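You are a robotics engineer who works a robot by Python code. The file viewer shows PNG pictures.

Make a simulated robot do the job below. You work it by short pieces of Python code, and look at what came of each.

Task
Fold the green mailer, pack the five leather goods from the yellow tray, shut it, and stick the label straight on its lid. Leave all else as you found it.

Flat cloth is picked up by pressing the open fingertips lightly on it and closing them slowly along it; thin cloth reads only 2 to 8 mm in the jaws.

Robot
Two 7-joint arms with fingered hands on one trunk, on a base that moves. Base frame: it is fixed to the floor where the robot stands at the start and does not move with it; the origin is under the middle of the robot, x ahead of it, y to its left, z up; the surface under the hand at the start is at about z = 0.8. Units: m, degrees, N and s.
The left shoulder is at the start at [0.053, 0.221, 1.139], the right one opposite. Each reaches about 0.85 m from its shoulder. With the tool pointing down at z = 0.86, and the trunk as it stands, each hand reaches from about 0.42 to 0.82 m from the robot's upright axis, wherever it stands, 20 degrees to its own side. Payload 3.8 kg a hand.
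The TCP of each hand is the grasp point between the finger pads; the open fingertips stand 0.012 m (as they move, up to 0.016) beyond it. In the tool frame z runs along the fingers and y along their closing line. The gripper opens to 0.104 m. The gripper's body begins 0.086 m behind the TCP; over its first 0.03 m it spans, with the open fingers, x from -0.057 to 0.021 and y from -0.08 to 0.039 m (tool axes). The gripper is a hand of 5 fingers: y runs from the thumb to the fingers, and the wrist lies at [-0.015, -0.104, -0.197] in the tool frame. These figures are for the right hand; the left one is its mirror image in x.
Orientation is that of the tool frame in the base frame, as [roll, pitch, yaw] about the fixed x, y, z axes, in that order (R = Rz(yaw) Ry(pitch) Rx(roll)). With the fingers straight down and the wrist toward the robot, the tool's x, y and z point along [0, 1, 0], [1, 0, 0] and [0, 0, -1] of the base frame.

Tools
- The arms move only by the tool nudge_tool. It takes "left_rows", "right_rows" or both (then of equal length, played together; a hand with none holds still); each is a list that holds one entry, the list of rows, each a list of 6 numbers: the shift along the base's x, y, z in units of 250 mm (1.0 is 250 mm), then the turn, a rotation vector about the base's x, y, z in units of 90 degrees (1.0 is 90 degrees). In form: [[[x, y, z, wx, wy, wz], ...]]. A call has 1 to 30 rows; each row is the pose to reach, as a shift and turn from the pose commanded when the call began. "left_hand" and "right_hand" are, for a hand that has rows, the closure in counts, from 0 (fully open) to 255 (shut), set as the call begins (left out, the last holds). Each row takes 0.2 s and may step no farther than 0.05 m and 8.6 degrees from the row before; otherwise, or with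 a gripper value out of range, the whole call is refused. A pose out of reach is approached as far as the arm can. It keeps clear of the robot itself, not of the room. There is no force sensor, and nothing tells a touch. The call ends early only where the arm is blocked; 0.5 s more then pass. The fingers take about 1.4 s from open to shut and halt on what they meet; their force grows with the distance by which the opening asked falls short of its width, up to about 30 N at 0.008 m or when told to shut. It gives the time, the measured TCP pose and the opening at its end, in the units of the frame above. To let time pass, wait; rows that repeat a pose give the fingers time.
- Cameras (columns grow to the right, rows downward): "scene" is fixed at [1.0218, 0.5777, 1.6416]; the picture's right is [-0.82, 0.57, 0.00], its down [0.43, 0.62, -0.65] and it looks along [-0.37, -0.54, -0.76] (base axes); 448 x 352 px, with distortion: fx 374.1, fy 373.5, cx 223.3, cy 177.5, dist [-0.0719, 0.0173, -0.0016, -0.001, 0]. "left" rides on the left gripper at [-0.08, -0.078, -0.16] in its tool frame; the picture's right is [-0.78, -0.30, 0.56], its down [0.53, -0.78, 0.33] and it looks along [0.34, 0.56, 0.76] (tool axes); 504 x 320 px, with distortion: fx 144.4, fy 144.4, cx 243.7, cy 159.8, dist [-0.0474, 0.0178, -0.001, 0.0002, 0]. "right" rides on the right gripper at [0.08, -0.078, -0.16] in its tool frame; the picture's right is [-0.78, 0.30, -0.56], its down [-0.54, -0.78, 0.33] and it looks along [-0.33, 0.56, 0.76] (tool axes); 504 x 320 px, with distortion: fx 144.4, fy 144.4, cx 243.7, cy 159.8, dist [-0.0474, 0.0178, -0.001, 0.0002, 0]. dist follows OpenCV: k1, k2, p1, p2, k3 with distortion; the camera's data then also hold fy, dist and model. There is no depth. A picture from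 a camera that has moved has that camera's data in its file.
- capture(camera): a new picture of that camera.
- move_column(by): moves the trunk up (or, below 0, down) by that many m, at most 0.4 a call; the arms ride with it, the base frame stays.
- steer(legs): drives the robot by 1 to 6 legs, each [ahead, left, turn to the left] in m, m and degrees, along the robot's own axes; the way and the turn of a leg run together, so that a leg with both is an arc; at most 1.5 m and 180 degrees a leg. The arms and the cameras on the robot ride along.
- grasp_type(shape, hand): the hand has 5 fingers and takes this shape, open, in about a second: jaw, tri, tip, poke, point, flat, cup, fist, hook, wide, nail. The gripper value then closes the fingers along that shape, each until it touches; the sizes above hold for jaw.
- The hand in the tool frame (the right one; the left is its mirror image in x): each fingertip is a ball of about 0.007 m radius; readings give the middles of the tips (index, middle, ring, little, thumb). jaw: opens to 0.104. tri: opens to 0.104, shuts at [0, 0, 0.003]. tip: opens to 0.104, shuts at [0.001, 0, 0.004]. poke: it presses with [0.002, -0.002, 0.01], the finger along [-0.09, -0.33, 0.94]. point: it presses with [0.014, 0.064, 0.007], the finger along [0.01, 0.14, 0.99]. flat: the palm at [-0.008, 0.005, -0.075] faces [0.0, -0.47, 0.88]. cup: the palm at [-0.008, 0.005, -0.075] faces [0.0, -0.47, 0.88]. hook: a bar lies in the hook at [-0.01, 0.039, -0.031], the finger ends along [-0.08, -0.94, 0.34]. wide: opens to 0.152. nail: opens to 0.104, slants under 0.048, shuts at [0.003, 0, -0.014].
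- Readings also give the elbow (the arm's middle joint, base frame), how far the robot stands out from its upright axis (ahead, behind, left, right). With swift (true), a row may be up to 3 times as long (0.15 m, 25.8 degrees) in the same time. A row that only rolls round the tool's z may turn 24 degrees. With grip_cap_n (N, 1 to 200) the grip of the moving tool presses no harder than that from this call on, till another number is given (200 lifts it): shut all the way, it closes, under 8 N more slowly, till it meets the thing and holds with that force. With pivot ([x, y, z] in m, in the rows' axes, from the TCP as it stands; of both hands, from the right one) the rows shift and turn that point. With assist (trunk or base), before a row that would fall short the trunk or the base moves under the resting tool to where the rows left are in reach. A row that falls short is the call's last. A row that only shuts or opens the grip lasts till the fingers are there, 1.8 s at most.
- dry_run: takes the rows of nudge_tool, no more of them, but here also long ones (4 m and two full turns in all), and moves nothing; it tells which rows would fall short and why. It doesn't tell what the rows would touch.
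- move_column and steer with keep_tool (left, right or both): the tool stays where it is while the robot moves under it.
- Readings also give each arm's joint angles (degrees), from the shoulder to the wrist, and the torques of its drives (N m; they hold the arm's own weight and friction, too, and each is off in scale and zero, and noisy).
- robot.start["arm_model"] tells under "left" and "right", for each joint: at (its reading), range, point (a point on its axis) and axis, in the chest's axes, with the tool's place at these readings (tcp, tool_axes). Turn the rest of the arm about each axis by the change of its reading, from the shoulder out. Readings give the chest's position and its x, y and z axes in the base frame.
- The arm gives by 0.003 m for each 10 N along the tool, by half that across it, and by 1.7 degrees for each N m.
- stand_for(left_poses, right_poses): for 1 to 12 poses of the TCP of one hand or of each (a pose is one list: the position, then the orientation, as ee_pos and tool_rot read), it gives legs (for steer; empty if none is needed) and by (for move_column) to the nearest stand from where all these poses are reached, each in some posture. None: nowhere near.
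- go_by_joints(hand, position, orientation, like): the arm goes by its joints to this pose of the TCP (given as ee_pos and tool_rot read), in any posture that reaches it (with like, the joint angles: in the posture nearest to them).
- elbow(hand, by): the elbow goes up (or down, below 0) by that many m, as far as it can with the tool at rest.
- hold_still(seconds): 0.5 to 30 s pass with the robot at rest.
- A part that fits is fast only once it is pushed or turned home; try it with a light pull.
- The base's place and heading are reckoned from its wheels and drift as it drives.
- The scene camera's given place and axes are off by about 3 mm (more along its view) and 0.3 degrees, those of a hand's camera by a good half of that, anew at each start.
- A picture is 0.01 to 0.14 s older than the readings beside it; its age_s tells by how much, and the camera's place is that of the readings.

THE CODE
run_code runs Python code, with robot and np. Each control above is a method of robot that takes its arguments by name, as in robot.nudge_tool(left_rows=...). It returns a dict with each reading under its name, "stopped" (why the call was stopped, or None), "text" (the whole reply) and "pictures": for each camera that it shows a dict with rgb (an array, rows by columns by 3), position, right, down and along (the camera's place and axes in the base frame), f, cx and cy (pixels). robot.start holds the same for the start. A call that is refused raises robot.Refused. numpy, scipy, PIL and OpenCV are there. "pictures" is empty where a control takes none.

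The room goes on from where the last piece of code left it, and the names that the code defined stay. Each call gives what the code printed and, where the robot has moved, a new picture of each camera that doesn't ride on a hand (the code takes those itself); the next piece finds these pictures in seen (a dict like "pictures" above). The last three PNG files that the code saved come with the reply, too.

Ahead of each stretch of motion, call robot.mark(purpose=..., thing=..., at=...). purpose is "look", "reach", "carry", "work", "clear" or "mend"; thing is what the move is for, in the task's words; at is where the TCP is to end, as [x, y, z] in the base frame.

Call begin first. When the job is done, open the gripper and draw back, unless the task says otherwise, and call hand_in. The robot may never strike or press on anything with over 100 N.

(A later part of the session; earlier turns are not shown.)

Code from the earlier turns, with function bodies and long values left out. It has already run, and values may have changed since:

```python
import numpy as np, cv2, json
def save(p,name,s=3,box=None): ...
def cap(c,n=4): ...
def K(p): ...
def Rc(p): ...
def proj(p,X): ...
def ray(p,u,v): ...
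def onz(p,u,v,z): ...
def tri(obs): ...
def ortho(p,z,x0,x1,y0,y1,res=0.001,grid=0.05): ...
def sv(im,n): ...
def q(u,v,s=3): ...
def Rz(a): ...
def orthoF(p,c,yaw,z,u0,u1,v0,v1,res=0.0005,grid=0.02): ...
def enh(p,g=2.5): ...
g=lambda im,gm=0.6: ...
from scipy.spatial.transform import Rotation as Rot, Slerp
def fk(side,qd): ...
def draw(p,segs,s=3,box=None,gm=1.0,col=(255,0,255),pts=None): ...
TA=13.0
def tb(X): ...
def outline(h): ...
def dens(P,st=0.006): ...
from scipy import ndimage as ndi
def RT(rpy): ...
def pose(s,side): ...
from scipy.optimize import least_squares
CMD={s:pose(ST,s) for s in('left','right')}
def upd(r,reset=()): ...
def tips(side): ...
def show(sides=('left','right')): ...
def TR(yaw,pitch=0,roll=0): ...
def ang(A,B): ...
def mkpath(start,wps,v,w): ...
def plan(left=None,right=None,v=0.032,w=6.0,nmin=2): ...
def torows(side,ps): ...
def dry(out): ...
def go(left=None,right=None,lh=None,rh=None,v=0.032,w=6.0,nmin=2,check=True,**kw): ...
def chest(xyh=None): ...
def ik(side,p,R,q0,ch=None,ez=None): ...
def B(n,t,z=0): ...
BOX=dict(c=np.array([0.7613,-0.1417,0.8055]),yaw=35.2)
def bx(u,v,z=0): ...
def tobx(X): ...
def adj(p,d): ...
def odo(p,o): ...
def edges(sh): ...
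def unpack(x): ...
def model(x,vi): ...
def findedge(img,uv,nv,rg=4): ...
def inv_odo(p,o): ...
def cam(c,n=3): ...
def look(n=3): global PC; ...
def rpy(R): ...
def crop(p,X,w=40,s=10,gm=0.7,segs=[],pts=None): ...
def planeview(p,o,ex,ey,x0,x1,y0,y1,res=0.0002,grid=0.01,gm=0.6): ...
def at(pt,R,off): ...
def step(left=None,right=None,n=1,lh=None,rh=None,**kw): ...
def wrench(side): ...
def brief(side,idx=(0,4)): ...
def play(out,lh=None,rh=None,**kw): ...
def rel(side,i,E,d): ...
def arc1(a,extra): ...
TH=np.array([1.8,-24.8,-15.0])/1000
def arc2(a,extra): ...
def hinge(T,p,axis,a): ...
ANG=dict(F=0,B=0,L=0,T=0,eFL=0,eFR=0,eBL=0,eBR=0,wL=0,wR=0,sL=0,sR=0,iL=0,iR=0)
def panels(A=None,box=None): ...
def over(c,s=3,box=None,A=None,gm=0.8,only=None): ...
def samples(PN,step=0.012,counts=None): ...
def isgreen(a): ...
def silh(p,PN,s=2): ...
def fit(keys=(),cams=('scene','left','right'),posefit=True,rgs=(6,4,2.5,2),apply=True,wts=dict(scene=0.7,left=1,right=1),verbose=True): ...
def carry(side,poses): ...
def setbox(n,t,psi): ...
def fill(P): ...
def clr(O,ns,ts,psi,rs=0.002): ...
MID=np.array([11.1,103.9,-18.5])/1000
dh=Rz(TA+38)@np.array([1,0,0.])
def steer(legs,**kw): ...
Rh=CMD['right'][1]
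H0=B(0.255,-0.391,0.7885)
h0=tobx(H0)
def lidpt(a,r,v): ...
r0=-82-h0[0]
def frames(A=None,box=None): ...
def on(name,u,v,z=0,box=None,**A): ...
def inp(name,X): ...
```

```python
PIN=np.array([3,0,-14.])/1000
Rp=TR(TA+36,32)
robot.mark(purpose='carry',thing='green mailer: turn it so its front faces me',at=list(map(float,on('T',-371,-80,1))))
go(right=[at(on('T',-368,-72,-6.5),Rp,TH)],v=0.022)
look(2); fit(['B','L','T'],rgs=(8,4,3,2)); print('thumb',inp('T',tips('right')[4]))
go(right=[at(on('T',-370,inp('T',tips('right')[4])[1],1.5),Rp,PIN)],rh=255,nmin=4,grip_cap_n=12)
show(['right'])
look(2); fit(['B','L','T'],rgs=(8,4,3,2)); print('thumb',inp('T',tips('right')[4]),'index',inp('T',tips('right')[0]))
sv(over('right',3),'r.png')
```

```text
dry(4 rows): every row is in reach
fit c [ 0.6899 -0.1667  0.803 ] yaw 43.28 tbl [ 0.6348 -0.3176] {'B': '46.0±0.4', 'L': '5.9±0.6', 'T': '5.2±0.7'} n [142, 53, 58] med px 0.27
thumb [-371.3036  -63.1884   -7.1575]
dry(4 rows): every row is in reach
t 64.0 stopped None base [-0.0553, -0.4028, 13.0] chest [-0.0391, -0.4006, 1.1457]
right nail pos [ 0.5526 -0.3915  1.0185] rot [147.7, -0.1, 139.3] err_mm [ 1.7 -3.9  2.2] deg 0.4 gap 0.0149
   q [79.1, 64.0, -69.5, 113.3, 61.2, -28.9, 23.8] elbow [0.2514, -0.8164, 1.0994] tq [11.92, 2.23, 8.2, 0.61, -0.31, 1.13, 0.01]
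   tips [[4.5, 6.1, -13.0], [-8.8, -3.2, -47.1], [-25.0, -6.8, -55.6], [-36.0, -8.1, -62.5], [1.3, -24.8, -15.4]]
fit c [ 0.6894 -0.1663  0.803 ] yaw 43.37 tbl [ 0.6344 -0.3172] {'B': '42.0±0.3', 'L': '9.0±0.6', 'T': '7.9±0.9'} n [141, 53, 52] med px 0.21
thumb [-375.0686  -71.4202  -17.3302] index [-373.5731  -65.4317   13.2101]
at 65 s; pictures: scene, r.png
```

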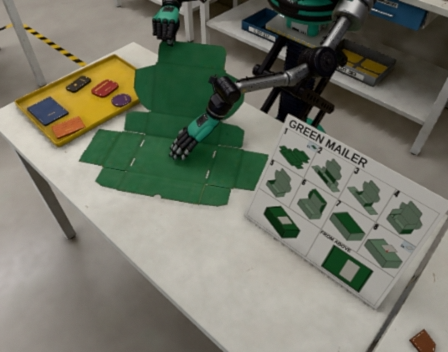

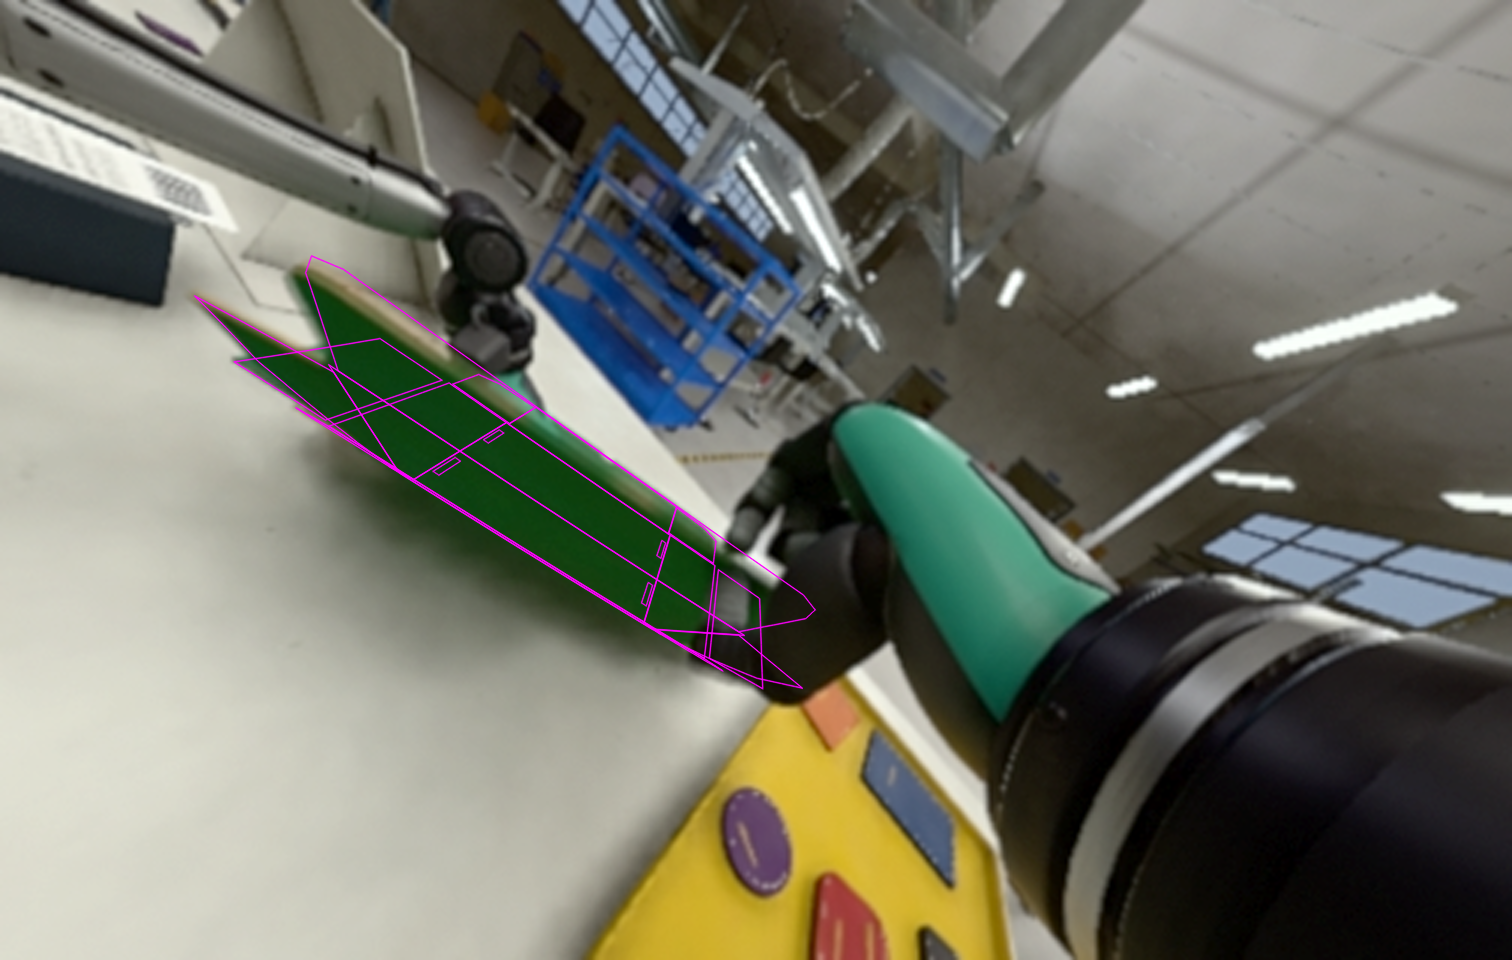

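```python
def cap(c,n=4):
    ps=[upd(robot.capture(camera=c))['pictures'][c] for i in range(n)]
    p=dict(ps[-1]); p['rgb']=np.mean([q['rgb'].astype(float) for q in ps],0).round().astype(np.uint8); return p
look(2); show(['right']); fit(['B','L','T'],rgs=(8,4,3,2)); print('thumb',inp('T',tips('right')[4]),'index',inp('T',tips('right')[0]))
sv(crop(PC['right'],tips('right')[4],50,9,0.55,pts=tips('right')[[0,4]]),'a.png')
```

```text
t 64.0 stopped None base [-0.0553, -0.4028, 13.0] chest [-0.0391, -0.4006, 1.1457]
right nail pos [ 0.5526 -0.3915  1.0185] rot [147.7, -0.1, 139.3] err_mm [ 1.7 -3.9  2.2] deg 0.4 gap 0.0149
   q [79.1, 64.0, -69.5, 113.3, 61.2, -28.9, 23.8] elbow [0.2514, -0.8164, 1.0994] tq [11.92, 2.23, 8.2, 0.61, -0.31, 1.13, 0.01]
   tips [[4.5, 6.1, -13.0], [-8.8, -3.2, -47.1], [-25.0, -6.8, -55.6], [-36.0, -8.1, -62.5], [1.3, -24.8, -15.4]]
fit c [ 0.6881 -0.1662  0.803 ] yaw 43.37 tbl [ 0.6331 -0.3167] {'B': '45.2±0.3', 'L': '4.7±0.4', 'T': '6.6±0.6'} n [141, 52, 75] med px 0.20
thumb [-374.5689  -72.465   -15.6182] index [-371.8511  -66.4773   14.8378]
at 65 s; pictures: a.png
```

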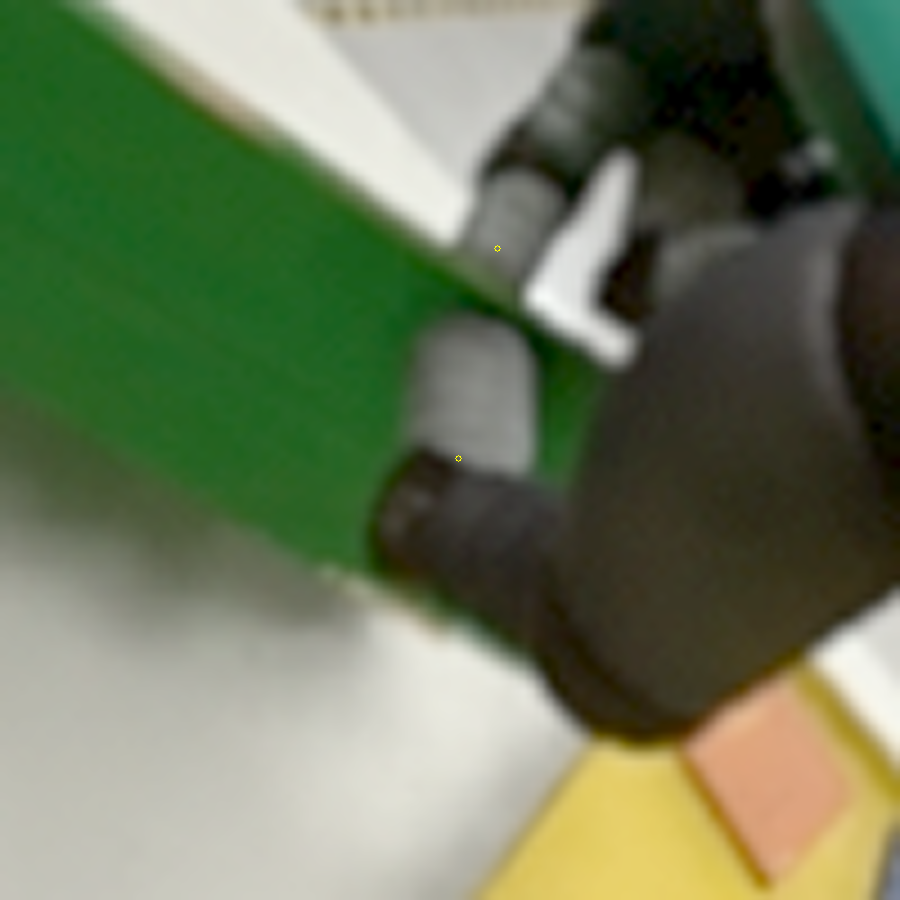

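```python
piv=tips('left')[1].copy(); p0,R0=CMD['right']; pin0=p0+R0@PIN
def swing(a): return at(piv+Rz(a)@(pin0-piv),Rz(a*0.65)@R0,PIN)
go(right=[swing(a) for a in(7,14,22)],v=0.018)
show(); look(2); BOX['yaw']+=21; fit(['B','L','T'],rgs=(10,6,3,2)); print('thumb',inp('T',tips('right')[4]),'index',inp('T',tips('right')[0]))
sv(over('scene',4,(0,0,300,250)),'s.png')
```

```text
dry(7 rows): every row is in reach
t 66.7 stopped None base [-0.0553, -0.4028, 13.0] chest [-0.0389, -0.4005, 1.1456]
left flat pos [ 0.5869 -0.1507  0.8006] rot [-171.1, -0.3, 73.2] err_mm [ 0.3 -0.5  0. ] deg 0.8 gap 0.0
   q [64.7, 7.6, -33.8, 48.8, 37.0, -69.5, -11.5] elbow [0.1921, -0.0949, 0.9967] tq [14.79, -0.76, 2.01, 4.47, 0.02, -0.28, 0.01]
   tips [[-11.5, 95.7, -25.4], [11.2, 106.7, -21.8], [33.3, 96.6, -23.7], [55.3, 76.3, -37.2], [-41.6, 55.1, -47.4]]
right nail pos [ 0.6436 -0.4291  1.0178] rot [147.7, -0.1, 153.5] err_mm [ 0.7 -2.7  1.5] deg 0.4 gap 0.0002
   q [77.3, 51.1, -59.6, 77.1, 116.8, -42.2, -45.7] elbow [0.2872, -0.7685, 1.0783] tq [15.19, 3.18, 7.75, 2.31, 0.49, 1.04, 0.05]
   tips [[4.9, 1.2, -15.5], [-9.0, -2.5, -58.4], [-26.3, -5.3, -66.6], [-36.5, -5.9, -69.9], [2.9, -13.0, -15.7]]
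fit c [ 0.6913 -0.165   0.803 ] yaw 64.04 tbl [ 0.6365 -0.3163] {'B': '43.7±0.3', 'L': '5.9±0.5', 'T': '7.6±0.6'} n [148, 70, 57] med px 0.20
thumb [-377.3373  -69.6029   -6.1572] index [-377.0072  -67.7307    8.0578]
at 67 s; pictures: scene, s.png
```

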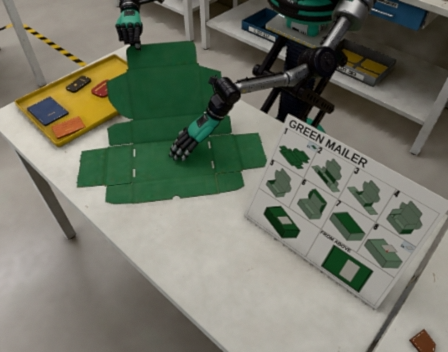

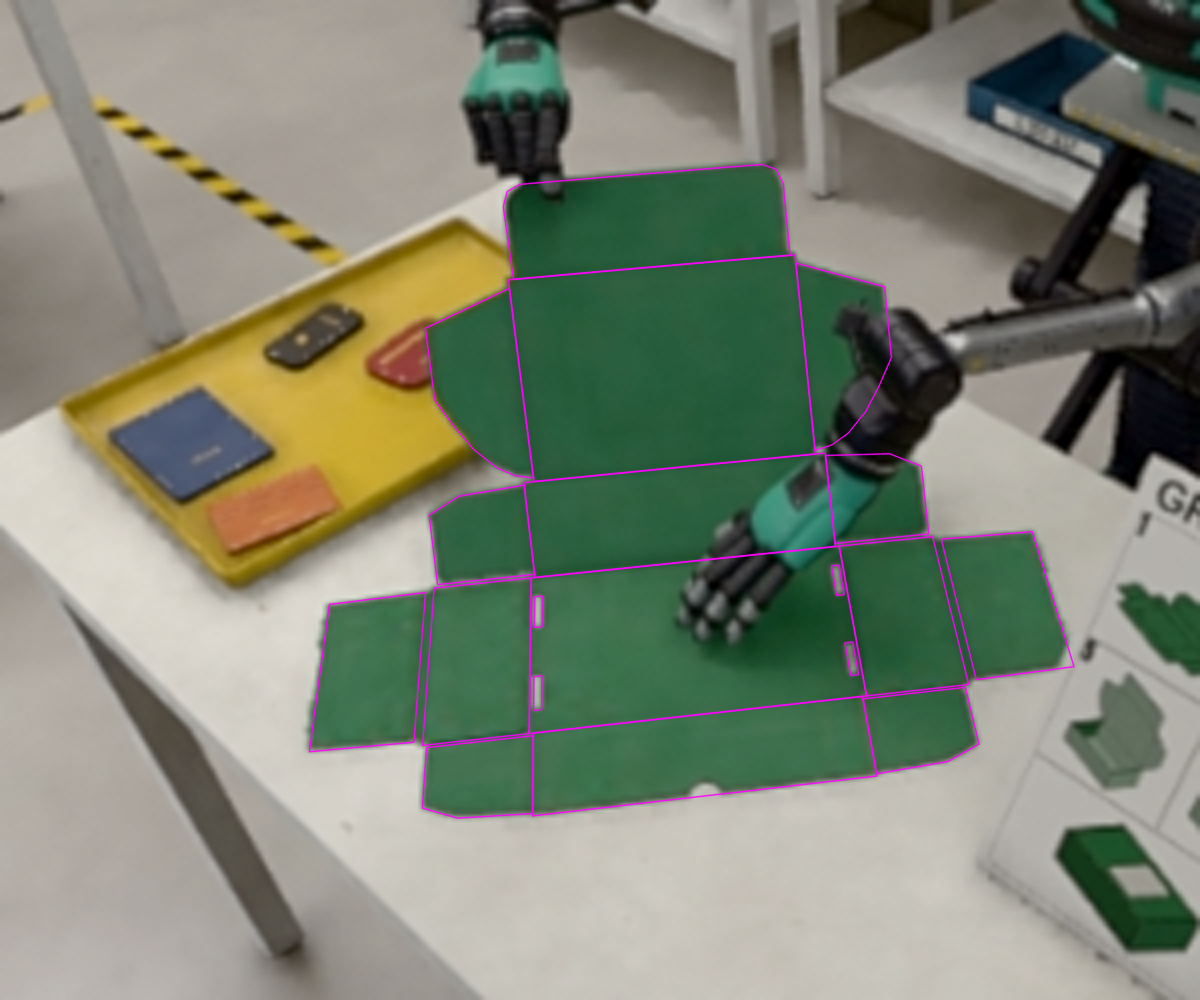

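```python
U=Rz(BOX['yaw'])@np.array([1,0,0.]);V=Rz(BOX['yaw'])@np.array([0,1,0.])
RLp=TR(TA+6,-12)
robot.mark(purpose='reach',thing='green mailer front edge',at=list(map(float,at(bx(168,92,2),RLp,MID)[0])))
go(left=[(CMD['left'][0]+[0,0,0.025],None),at(bx(150,85,26),RLp,MID),at(bx(169,92,12),RLp,MID)+(0.015,),at(bx(169,92,0),RLp,MID)+(0.006,)])
brief('left',(0,1,2)); print(tobx(tips('left'))[:3])
psi0=BOX['yaw']-TA; pin0=CMD['right'][0]+CMD['right'][1]@PIN; R0=CMD['right'][1].copy(); pinb=tobx(pin0); print(tb(pin0),pinb)
def ph2(s):
    psi=psi0+(100-psi0)*s; pe=B(0.40,-0.365,0.803)+Rz(100+TA)@(pinb/1000); pin=pin0+(pe-pin0)*s; c=pin-Rz(psi+TA)@(pinb/1000)
    tip=c+Rz(psi+TA)@np.array([0.161,0.092+0.012*s,0.0])
    return at(tip,TR(TA+6-45*s**1.5,-12),MID),at(pin,Rz(24*s)@R0,PIN),tb(c),psi
for s in(0,.25,.5,.75,1): print(ph2(s)[2:])
ss=np.linspace(0,1,9)
dry(plan(left=[ph2(s)[0] for s in ss],right=[ph2(s)[1] for s in ss]))
```

```text
dry(12 rows): every row is in reach
left z 0.8098 err [-1.  -0.1  3.3] deg 0.6 F [-4.2  0.8 23.7] tips [[-11.5, 95.7, -25.4], [9.5, 106.9, -20.5], [33.3, 96.6, -23.7]]
[[148.1217  81.7912  12.8031]
 [170.0195  89.6133   5.7494]
 [180.0982 113.1687  10.8806]]
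[ 0.5235 -0.5638  1.0282] [-263.536   -67.7446  225.1615]
(array([ 0.6365, -0.3163,  0.803 ]), np.float64(51.043118306333625))
(array([ 0.5787, -0.3102,  0.803 ]), np.float64(63.28233872975022))
(array([ 0.5183, -0.3162,  0.803 ]), np.float64(75.5215591531668))
(array([ 0.4578, -0.3346,  0.803 ]), np.float64(87.7607795765834))
(array([ 0.4  , -0.365,  0.803]), np.float64(100.0))
dry(14 rows): every row is in reach
at 70 s; pictures: scene
```

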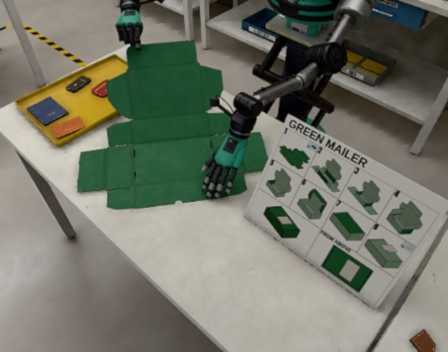

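```python
robot.mark(purpose='carry',thing='green mailer: draw it round toward me',at=list(map(float,ph2(1)[0][0])))
ss=np.linspace(0,0.3,4)
go(left=[ph2(s)[0] for s in ss],right=[ph2(s)[1] for s in ss],v=0.018)
c,psi=ph2(0.3)[2:]; setbox(c[0],c[1],psi); print(c,psi)
look(2); fit(['B','L','T'],rgs=(10,6,3,2)); brief('left',(0,1,2)); print(tobx(tips('left'))[:3]); print('thumb',inp('T',tips('right')[4]))
sv(over('scene',4,(0,0,300,250)),'s.png')
```

```text
dry(9 rows): every row is in reach
[ 0.5667 -0.3104  0.803 ] 65.73018281443353
fit c [ 0.6509 -0.1514  0.803 ] yaw 74.53 tbl [ 0.6001 -0.294 ] {'B': '57.3±3.3', 'L': '-12.9±5.0', 'T': '-2.5±2.5'} n [95, 43, 61] med px 0.46
left z 0.8092 err [-0.9  1.1  2.7] deg 0.6 F [-4.2  3.1 21.4] tips [[-11.5, 95.7, -25.4], [11.6, 108.0, -22.6], [33.3, 96.6, -23.7]]
[[100.8485 125.4016  12.2031]
 [126.6451 125.6639   6.9869]
 [140.9881 145.2978  10.2806]]
thumb [-394.9618  -65.2176   -9.4078]
at 72 s; pictures: scene, s.png
```

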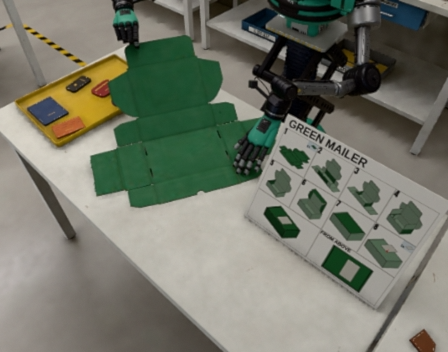

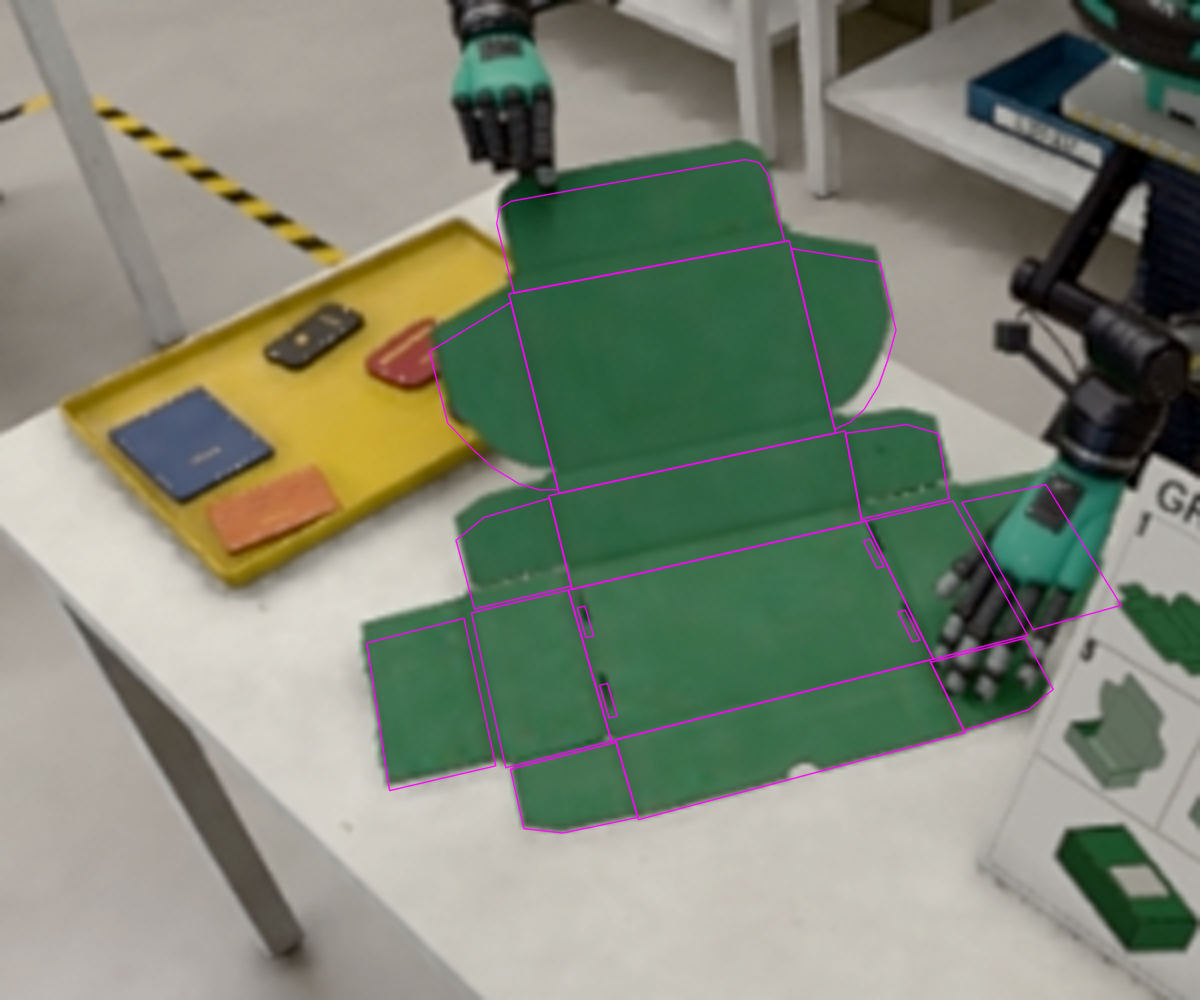

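```python
BOX['pitch']=0.;BOX['roll']=0.
def T00(box):
    T0=np.eye(4);T0[:3,:3]=Rz(box['yaw'])@Rot.from_euler('yx',[box.get('pitch',0),box.get('roll',0)],degrees=True).as_matrix()/1000;T0[:3,3]=box['c']; return T0
def frames(A=None,box=None):
    A=A or ANG; box=box or BOX; T0=T00(box); o=dict(base=T0)
    o['F']=hinge(T0,(82,0,0),(0,-1,0),A['F']);o['B']=hinge(T0,(-82,0,0),(0,1,0),A['B']);o['L']=hinge(o['B'],(-158,0,0),(0,1,0),A['L']);o['T']=hinge(o['L'],(-316,0,0),(0,1,0),A['T'])
    for s,m in(('L',1),('R',-1)):
        o['eF'+s]=hinge(o['F'],(0,121*m,0),(m,0,0),A['eF'+s]);o['eB'+s]=hinge(o['B'],(0,121*m,0),(m,0,0),A['eB'+s]);o['w'+s]=hinge(o['L'],(0,113*m,0),(m,0,0),A['w'+s])
        o['s'+s]=hinge(T0,(0,124*m,0),(m,0,0),A['s'+s]);o['i'+s]=hinge(hinge(o['s'+s],(0,201*m,0),(m,0,0),A['i'+s]/2),(0,207.5*m,0),(m,0,0),A['i'+s]/2)
    return o
SHP={'base':[(82,124),(82,-124),(-82,-124),(-82,124)],'F':[(82,121),(158,121),(158,-121),(82,-121)],'B':[(-82,121),(-158,121),(-158,-121),(-82,-121)],'L':[(-158,113),(-316,113),(-316,-113),(-158,-113)],
     'T':[(-316,109),(-371,109),(-382,104.5),(-387,94),(-387,-94),(-382,-104.5),(-371,-109),(-316,-109)]}
for s,m in(('L',1),('R',-1)):
    ear=np.array([(84.5,121),(156,121),(152.5,173),(140,198),(84.5,198)]); SHP['eF'+s]=ear*[1,m];SHP['eB'+s]=ear*[-1,m]
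    SHP['w'+s]=np.array([(-161,113),(-164,127),(-172,141),(-188,157),(-206,169),(-229,182),(-285.5,182),(-310,113)])*[1,m]
    SHP['s'+s]=np.array([(82,124),(82,201),(-82,201),(-82,124)])*[1,m]; SHP['i'+s]=np.array([(78,207.5),(76,283.5),(-76,283.5),(-78,207.5)])*[1,m]
    for k in(1,-1): SHP['slot'+s+str(k)]=np.array([(26,115),(60,115),(60,121),(26,121)])*[k,m]
SHP={k:np.c_[np.array(P,float),np.zeros(len(P)),np.ones(len(P))] for k,P in SHP.items()}
def panels(A=None,box=None):
    F=frames(A,box); return {n:(P@F.get(n,F['base']).T)[:,:3] for n,P in SHP.items()}
_,_,_,CNT=samples(panels())
def fit(keys=(),cams=('scene','left','right'),posefit=True,rgs=(6,4,2.5,2),apply=True,wts=dict(scene=0.7,left=1,right=1),verbose=True,tilt=False,sa=20):
    keys=list(keys); x0=np.r_[BOX['c'],BOX['yaw'],BOX['pitch'],BOX['roll'],[ANG[k] for k in keys]]; e_=1e-6
    sg=np.r_[[0.02,0.02] if posefit else [e_,e_],0.02 if tilt else e_,5 if posefit else 1e-4,[10,5] if tilt else [1e-4,1e-4],[sa]*len(keys)]; free=np.where(sg>2e-4)[0]; y=np.zeros(len(free))
    def mk(y):
        x=x0.copy(); x[free]+=y*sg[free]; A=dict(ANG); A.update(zip(keys,x[6:])); return A,dict(c=x[:3],yaw=x[3],pitch=x[4],roll=x[5])
    for rg in rgs:
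        PN=panels(*mk(y)); X,T,C,_=samples(PN,counts=CNT); obs=[]
        for c in cams:
            p=PC[c]; H,W=p['rgb'].shape[:2]; uv=proj(p,X); tv=proj(p,X+T*0.001)-uv; nv=np.c_[tv[:,1],-tv[:,0]]; nv/=np.linalg.norm(nv,axis=1)[:,None]+1e-9
            nv*=np.sign(((uv-proj(p,X+(C-X)*0.03))*nv).sum(1))[:,None]
            ok=(uv[:,0]>5)&(uv[:,0]<W-6)&(uv[:,1]>5)&(uv[:,1]<H-6); uv[~ok]=10
            m=silh(p,PN); o=np.round((uv+nv*2.5+0.5)*2-0.5).astype(int); ok&=m[o[:,1],o[:,0]]==0
            s=np.arange(-rg-2,rg+2.01,0.25); XY=(uv[:,None]+s[None,:,None]*nv[:,None]).astype(np.float32)
            pr=cv2.remap(p['rgb'].astype(np.float32),XY[...,0],XY[...,1],cv2.INTER_CUBIC); lum=pr@np.float32([.7,.1,.2])
            gr=ndi.gaussian_filter1d(lum,2.5,axis=1,order=1); gi=isgreen2(pr); sc=gr[:,8:-8]*(gi[:,:-16]&~gi[:,16:]); k=sc.argmax(1)+8; i=np.arange(len(uv))
            a,b,c_=gr[i,k-1],gr[i,k],gr[i,k+1]; off=s[k]+0.25*np.clip(0.5*(a-c_)/(a-2*b+c_-1e-9),-1,1)
            ok&=(sc.max(1)>2.0)&(pr[i,k+8,0]>85)
            obs.append((p,ok,(uv+off[:,None]*nv)[ok],nv[ok],wts[c]))
        def res(y):
            X=samples(panels(*mk(y)),counts=CNT)[0]
            return np.concatenate([y]+[((proj(p,X[ok])-e)*nv).sum(1)*w/0.5 for p,ok,e,nv,w in obs])
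        s_=least_squares(res,y,loss='cauchy',f_scale=1.5 if rg<5 else 4,max_nfev=12); y=s_.x
    sd=np.zeros(len(x0)); sd[free]=np.sqrt(np.abs(np.diag(np.linalg.inv(s_.jac.T@s_.jac+1e-9*np.eye(len(y))))))*sg[free]; A,bo=mk(y)
    if verbose: print('fit tbl',tb(bo['c']),'psi %.2f pitch %.1f roll %.1f'%(bo['yaw']-TA,bo['pitch'],bo['roll']),{k:'%.1f±%.1f'%(A[k],sd[6+i]) for i,k in enumerate(keys)},'n',[int(o[1].sum()) for o in obs],'med px %.2f'%(np.median(np.abs(s_.fun[len(y):]))*0.5))
    if apply: ANG.update(A); BOX.update(bo)
def isgreen2(a):
    a=a.astype(np.float32); r,g_,b=a[...,0],a[...,1],a[...,2]
    return (g_>r*1.22)&(g_>b*1.18)&(g_>22)&(b<0.72*g_)
ANG.update(B=32,L=2,T=2,F=5); BOX['pitch']=12; setbox(0.598,-0.296,61.5); BOX['c'][2]=0.82
fit(['B','L','T','F'],tilt=True,rgs=(12,8,5,3,2))
print(tobx(tips('left'))[:3]); print('thumb',inp('T',tips('right')[4]))
sv(over('scene',4,(0,0,300,250)),'s.png');sv(over('left'),'l.png')
```

```text
fit tbl [ 0.6005 -0.2922  0.815 ] psi 60.82 pitch 7.0 roll -0.0 {'B': '31.1±0.9', 'L': '5.2±1.0', 'T': '4.1±1.8', 'F': '5.7±0.6'} n [140, 51, 70] med px 0.20
[[ 97.5578 126.153    0.1805]
 [123.3491 126.7387  -5.0357]
 [137.4448 146.5508  -1.742 ]]
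thumb [-378.5581  -69.6393   -4.3349]
at 72 s; pictures: s.png, l.png
```

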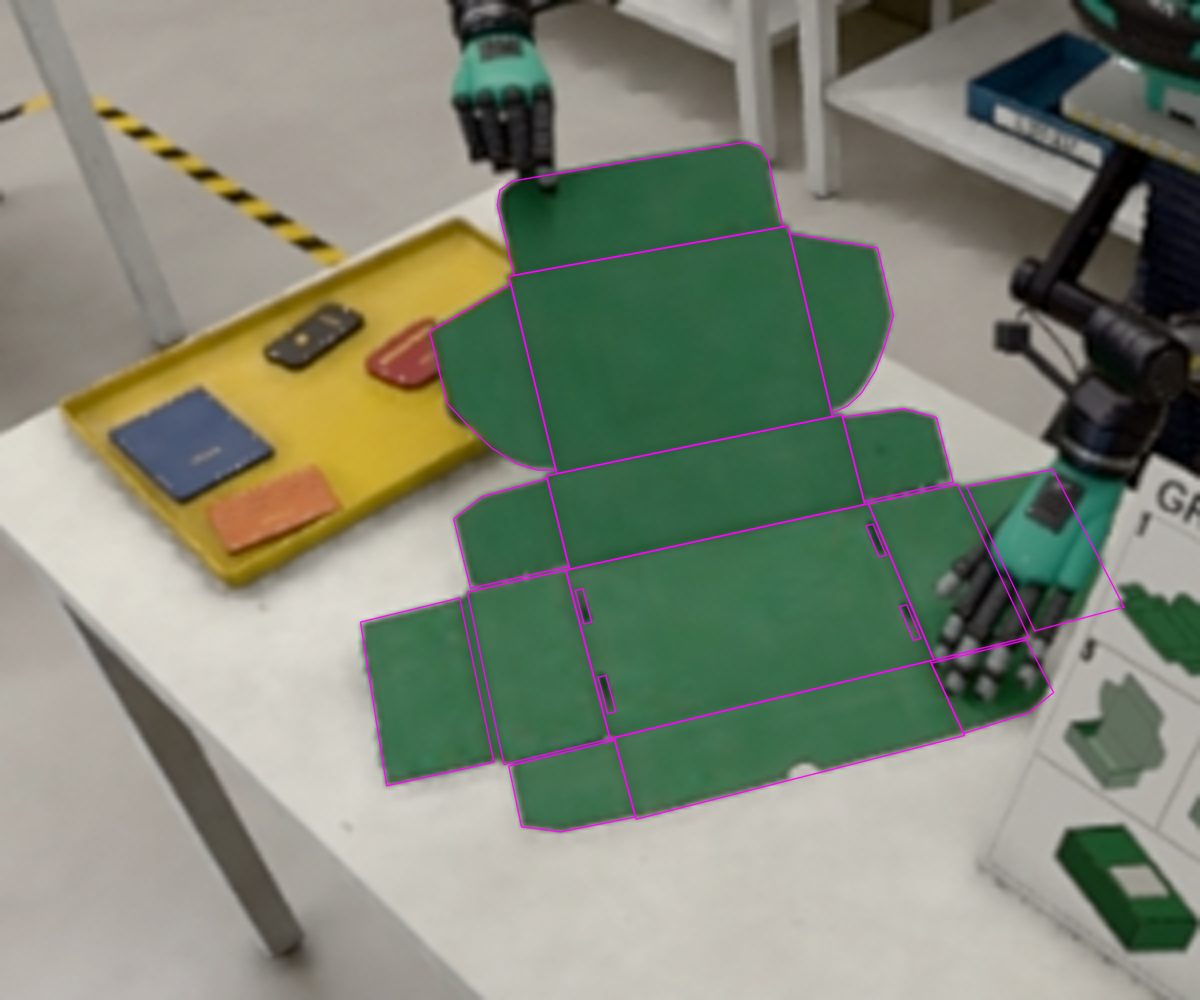

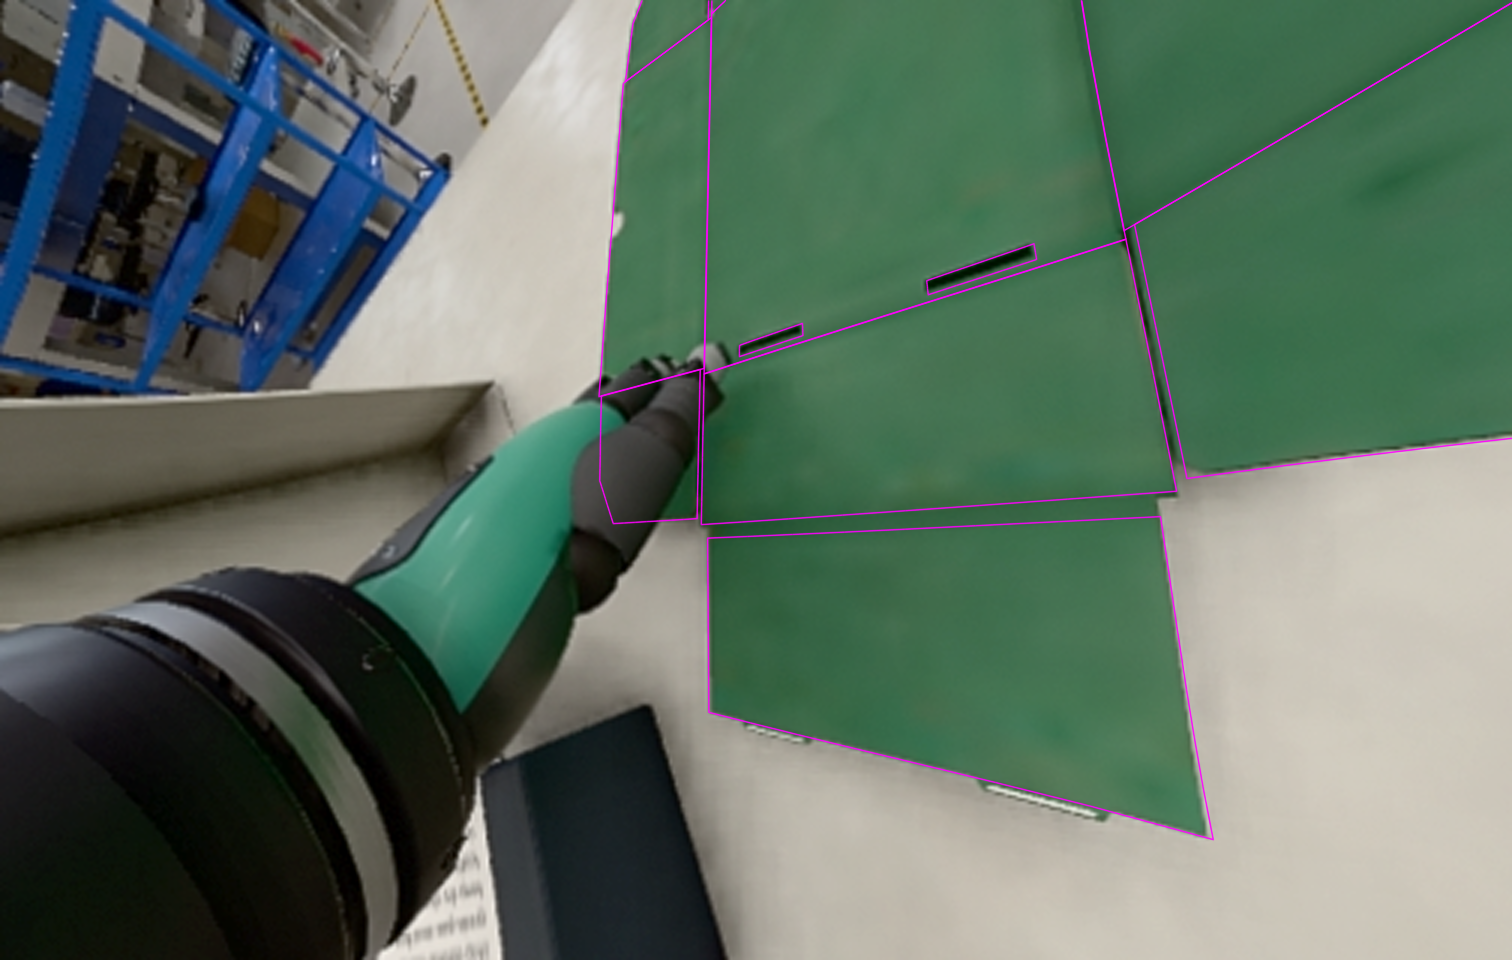

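```python
def fr(u,v,z): X=on('F',u,v); X[2]=0.803+z/1000; return X
print(tb(fr(158,80,0)),on('F',158,80))
RLp=TR(TA+6,-12)
robot.mark(purpose='mend',thing='green mailer front edge',at=list(map(float,at(fr(170,80,0),RLp,MID)[0])))
go(left=[(CMD['left'][0]+[0,0,0.018],None),at(fr(171,80,18),RLp,MID),at(fr(171,80,-1.5),RLp,MID)+(0.007,)],v=0.025)
brief('left',(0,1,2)); look(2); fit(['B','L','T','F'],tilt=True,rgs=(5,3,2)); print([inp('F',x).round(1) for x in tips('left')[:3]],tips('left')[1])
```

```text
[ 0.6074 -0.1158  0.803 ] [0.6179 0.0238 0.8033]
dry(8 rows): every row is in reach
left z 0.8062 err [-1.2 -1.   1.2] deg 0.4 F [-1.9  2.5 22.1] tips [[-11.5, 95.7, -25.4], [10.0, 107.3, -20.3], [33.3, 96.6, -23.7]]
fit tbl [ 0.5977 -0.2908  0.8182] psi 61.39 pitch 7.6 roll 0.0 {'B': '27.6±1.4', 'L': '7.2±1.4', 'T': '6.1±1.0', 'F': '4.2±1.1'} n [137, 33, 75] med px 0.21
[array([147.9,  68.6,   8.4]), array([171.9,  72.4,   2.5]), array([185.1,  93.7,   8.7])] [0.6242 0.0354 0.8045]
at 74 s; pictures: scene
```

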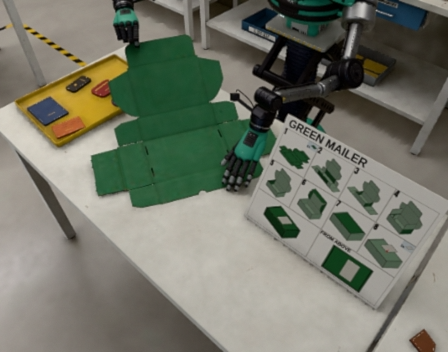

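```python
psi0=BOX['yaw']-TA; pin0=CMD['right'][0]+CMD['right'][1]@PIN; R0=CMD['right'][1].copy(); pinb=tobx(pin0); tipb=tobx(CMD['left'][0]+CMD['left'][1]@MID); cz=BOX['c'][2]; print(tb(pin0),pinb,tipb)
def ph2(s):
    psi=psi0+(100-psi0)*s; pe=B(0.40,-0.365,cz)+Rz(100+TA)@(pinb/1000); pin=pin0+(pe-pin0)*s; c=pin-Rz(psi+TA)@(pinb/1000)
    tip=c+Rz(psi+TA)@((tipb+[-10*min(1,s*12),12*s,0])/1000)
    return at(tip,TR(TA+6-42*s**1.5,-12),MID),at(pin,Rz(17*s)@R0,PIN),tb(c),psi
robot.mark(purpose='carry',thing='green mailer: draw it round toward me',at=list(map(float,ph2(1)[0][0])))
ss=[0.04,0.1,0.25,0.4]
go(left=[ph2(s)[0] for s in ss],right=[ph2(s)[1] for s in ss],v=0.018)
c,psi=ph2(0.4)[2:]; setbox(c[0],c[1],psi); print(c,psi)
look(2); fit(['B','L','T','F'],tilt=True,rgs=(12,8,5,3,2)); brief('left',(0,1,2)); print([inp('F',x).round(1) for x in tips('left')[:3]]); print('thumb',inp('T',tips('right')[4]))
sv(over('scene',4,(0,0,300,250)),'s.png')
```

```text
[ 0.5202 -0.5785  1.0282] [-289.7091  -69.7198  209.9732] [171.2709  75.1303 -16.6884]
dry(9 rows): every row is in reach
[ 0.5178 -0.3044  0.8182] 76.83121735957722
fit tbl [ 0.5173 -0.3069  0.8155] psi 76.74 pitch 6.6 roll -0.1 {'B': '29.3±0.8', 'L': '6.4±0.7', 'T': '13.6±0.5', 'F': '4.7±0.6'} n [132, 42, 104] med px 0.18
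left z 0.8072 err [0.6 0.5 2.2] deg 0.7 F [-8.7  3.  21.6] tips [[-11.5, 95.7, -25.4], [10.8, 105.1, -19.2], [33.3, 96.6, -23.7]]
[array([141.8,  82.9,   9.2]), array([165.4,  78.6,   2.1]), array([186.2,  89.5,   9.1])]
thumb [-376.9955  -69.8344   -5.605 ]
at 77 s; pictures: scene, s.png
```

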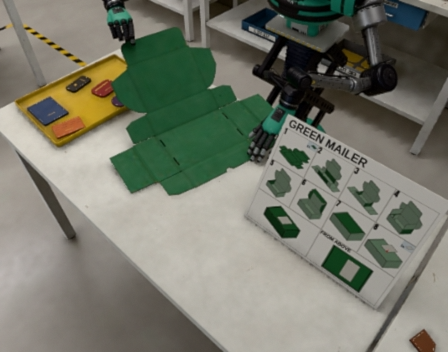

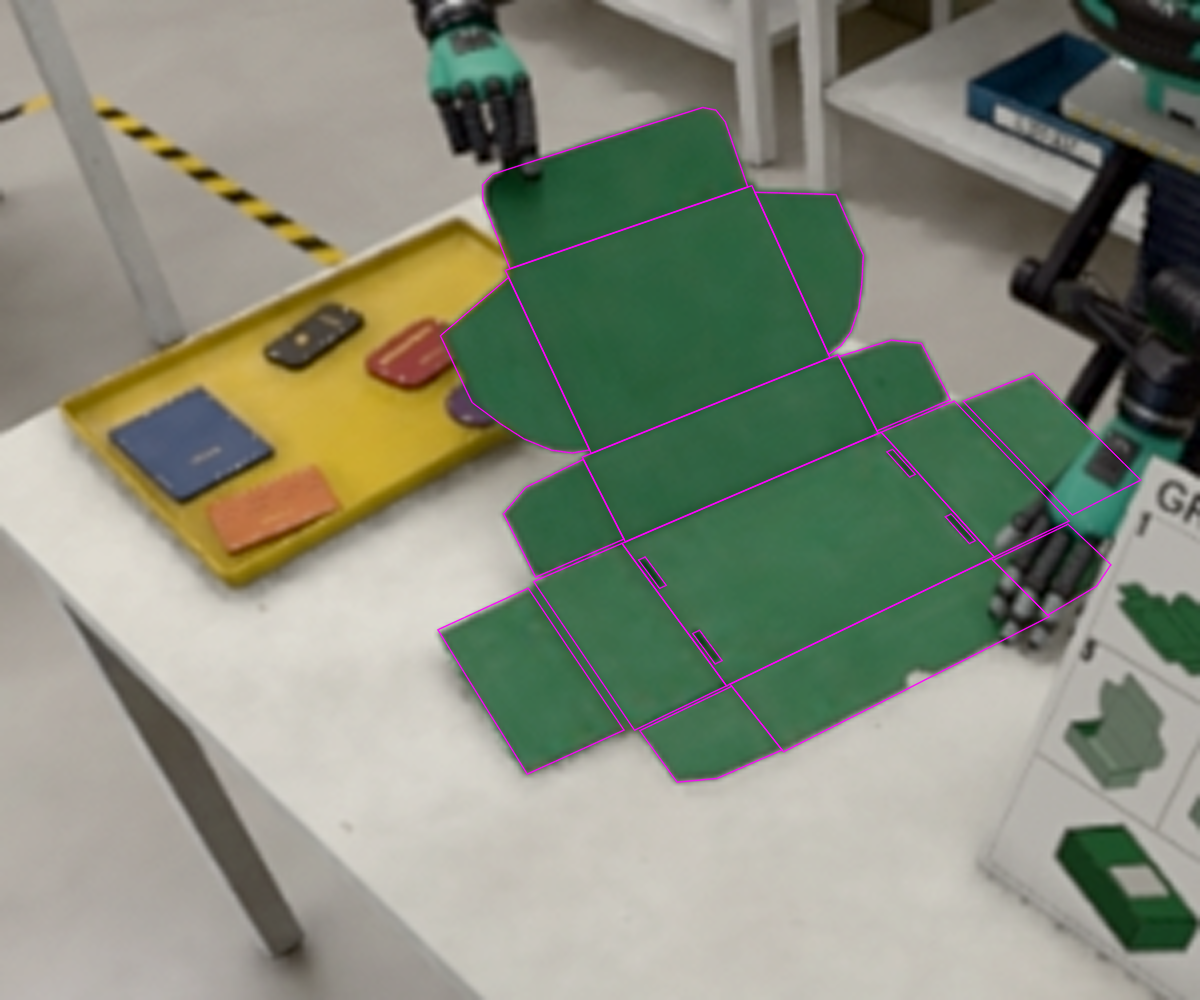

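```python
def ph2b(s):
    l,r_,c,psi=ph2(s); d=B(-0.014*(s-0.4)/0.6,0)
    r_=at(r_[0]+r_[1]@PIN+d,Rz(4*(s-0.4)/0.6)@r_[1],PIN)
    return (l[0]+d,l[1]),r_,c+tb(d),psi
ss=[0.55,0.7,0.85,1.0]
go(left=[ph2b(s)[0] for s in ss],right=[ph2b(s)[1] for s in ss],v=0.02)
c,psi=ph2b(1)[2:]; setbox(c[0],c[1],psi); print(c,psi)
look(2); fit(['B','L','T','F'],tilt=True,rgs=(12,8,5,3,2)); show(); print([inp('F',x).round(1) for x in tips('left')[:3]]); print('thumb',inp('T',tips('right')[4]))
sv(over('scene',4,(0,0,300,250)),'s.png');sv(over('left'),'l.png')
```

```text
dry(11 rows): every row is in reach
[ 0.386  -0.365   0.8182] 100.0
fit tbl [ 0.383  -0.3689  0.8124] psi 100.59 pitch 6.2 roll -0.4 {'B': '30.5±0.7', 'L': '8.1±0.5', 'T': '7.2±0.4', 'F': '5.0±0.6'} n [131, 69, 126] med px 0.23
t 79.5 stopped None base [-0.0553, -0.4028, 13.0] chest [-0.0391, -0.4009, 1.1444]
left flat pos [ 0.2135 -0.1247  0.8069] rot [-168.6, -0.1, 67.4] err_mm [-0.1 -1.3  1.9] deg 0.7 gap 0.0
   q [-11.2, 60.0, -2.3, 142.2, 49.8, -73.0, 9.1] elbow [-0.1274, 0.0624, 0.9897] tq [2.96, 6.1, 3.14, 4.63, 0.56, 0.48, -0.1]
   tips [[-11.5, 95.7, -25.4], [13.3, 106.4, -20.9], [33.3, 96.6, -23.7], [55.3, 76.3, -37.2], [-41.6, 55.1, -47.4]]
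right nail pos [ 0.6375 -0.5022  1.018 ] rot [148.1, 0.0, -178.4] err_mm [-0.9 -1.4  1.7] deg 0.1 gap 0.0002
   q [88.6, 34.0, -54.7, 28.4, 128.7, -90.6, -83.7] elbow [0.3284, -0.6907, 1.114] tq [17.42, 0.76, 3.46, 3.43, 1.04, 0.06, 0.04]
   tips [[5.1, -0.1, -15.2], [-9.0, -2.5, -58.4], [-26.3, -5.3, -66.6], [-36.5, -5.9, -69.9], [1.1, -13.7, -13.7]]
[array([154.3, 102.8,  11.5]), array([164.7,  78.3,   5.1]), array([184.9,  70.2,  10.2])]
thumb [-378.2172  -67.9309   -8.2162]
at 79 s; pictures: scene, s.png, l.png
```

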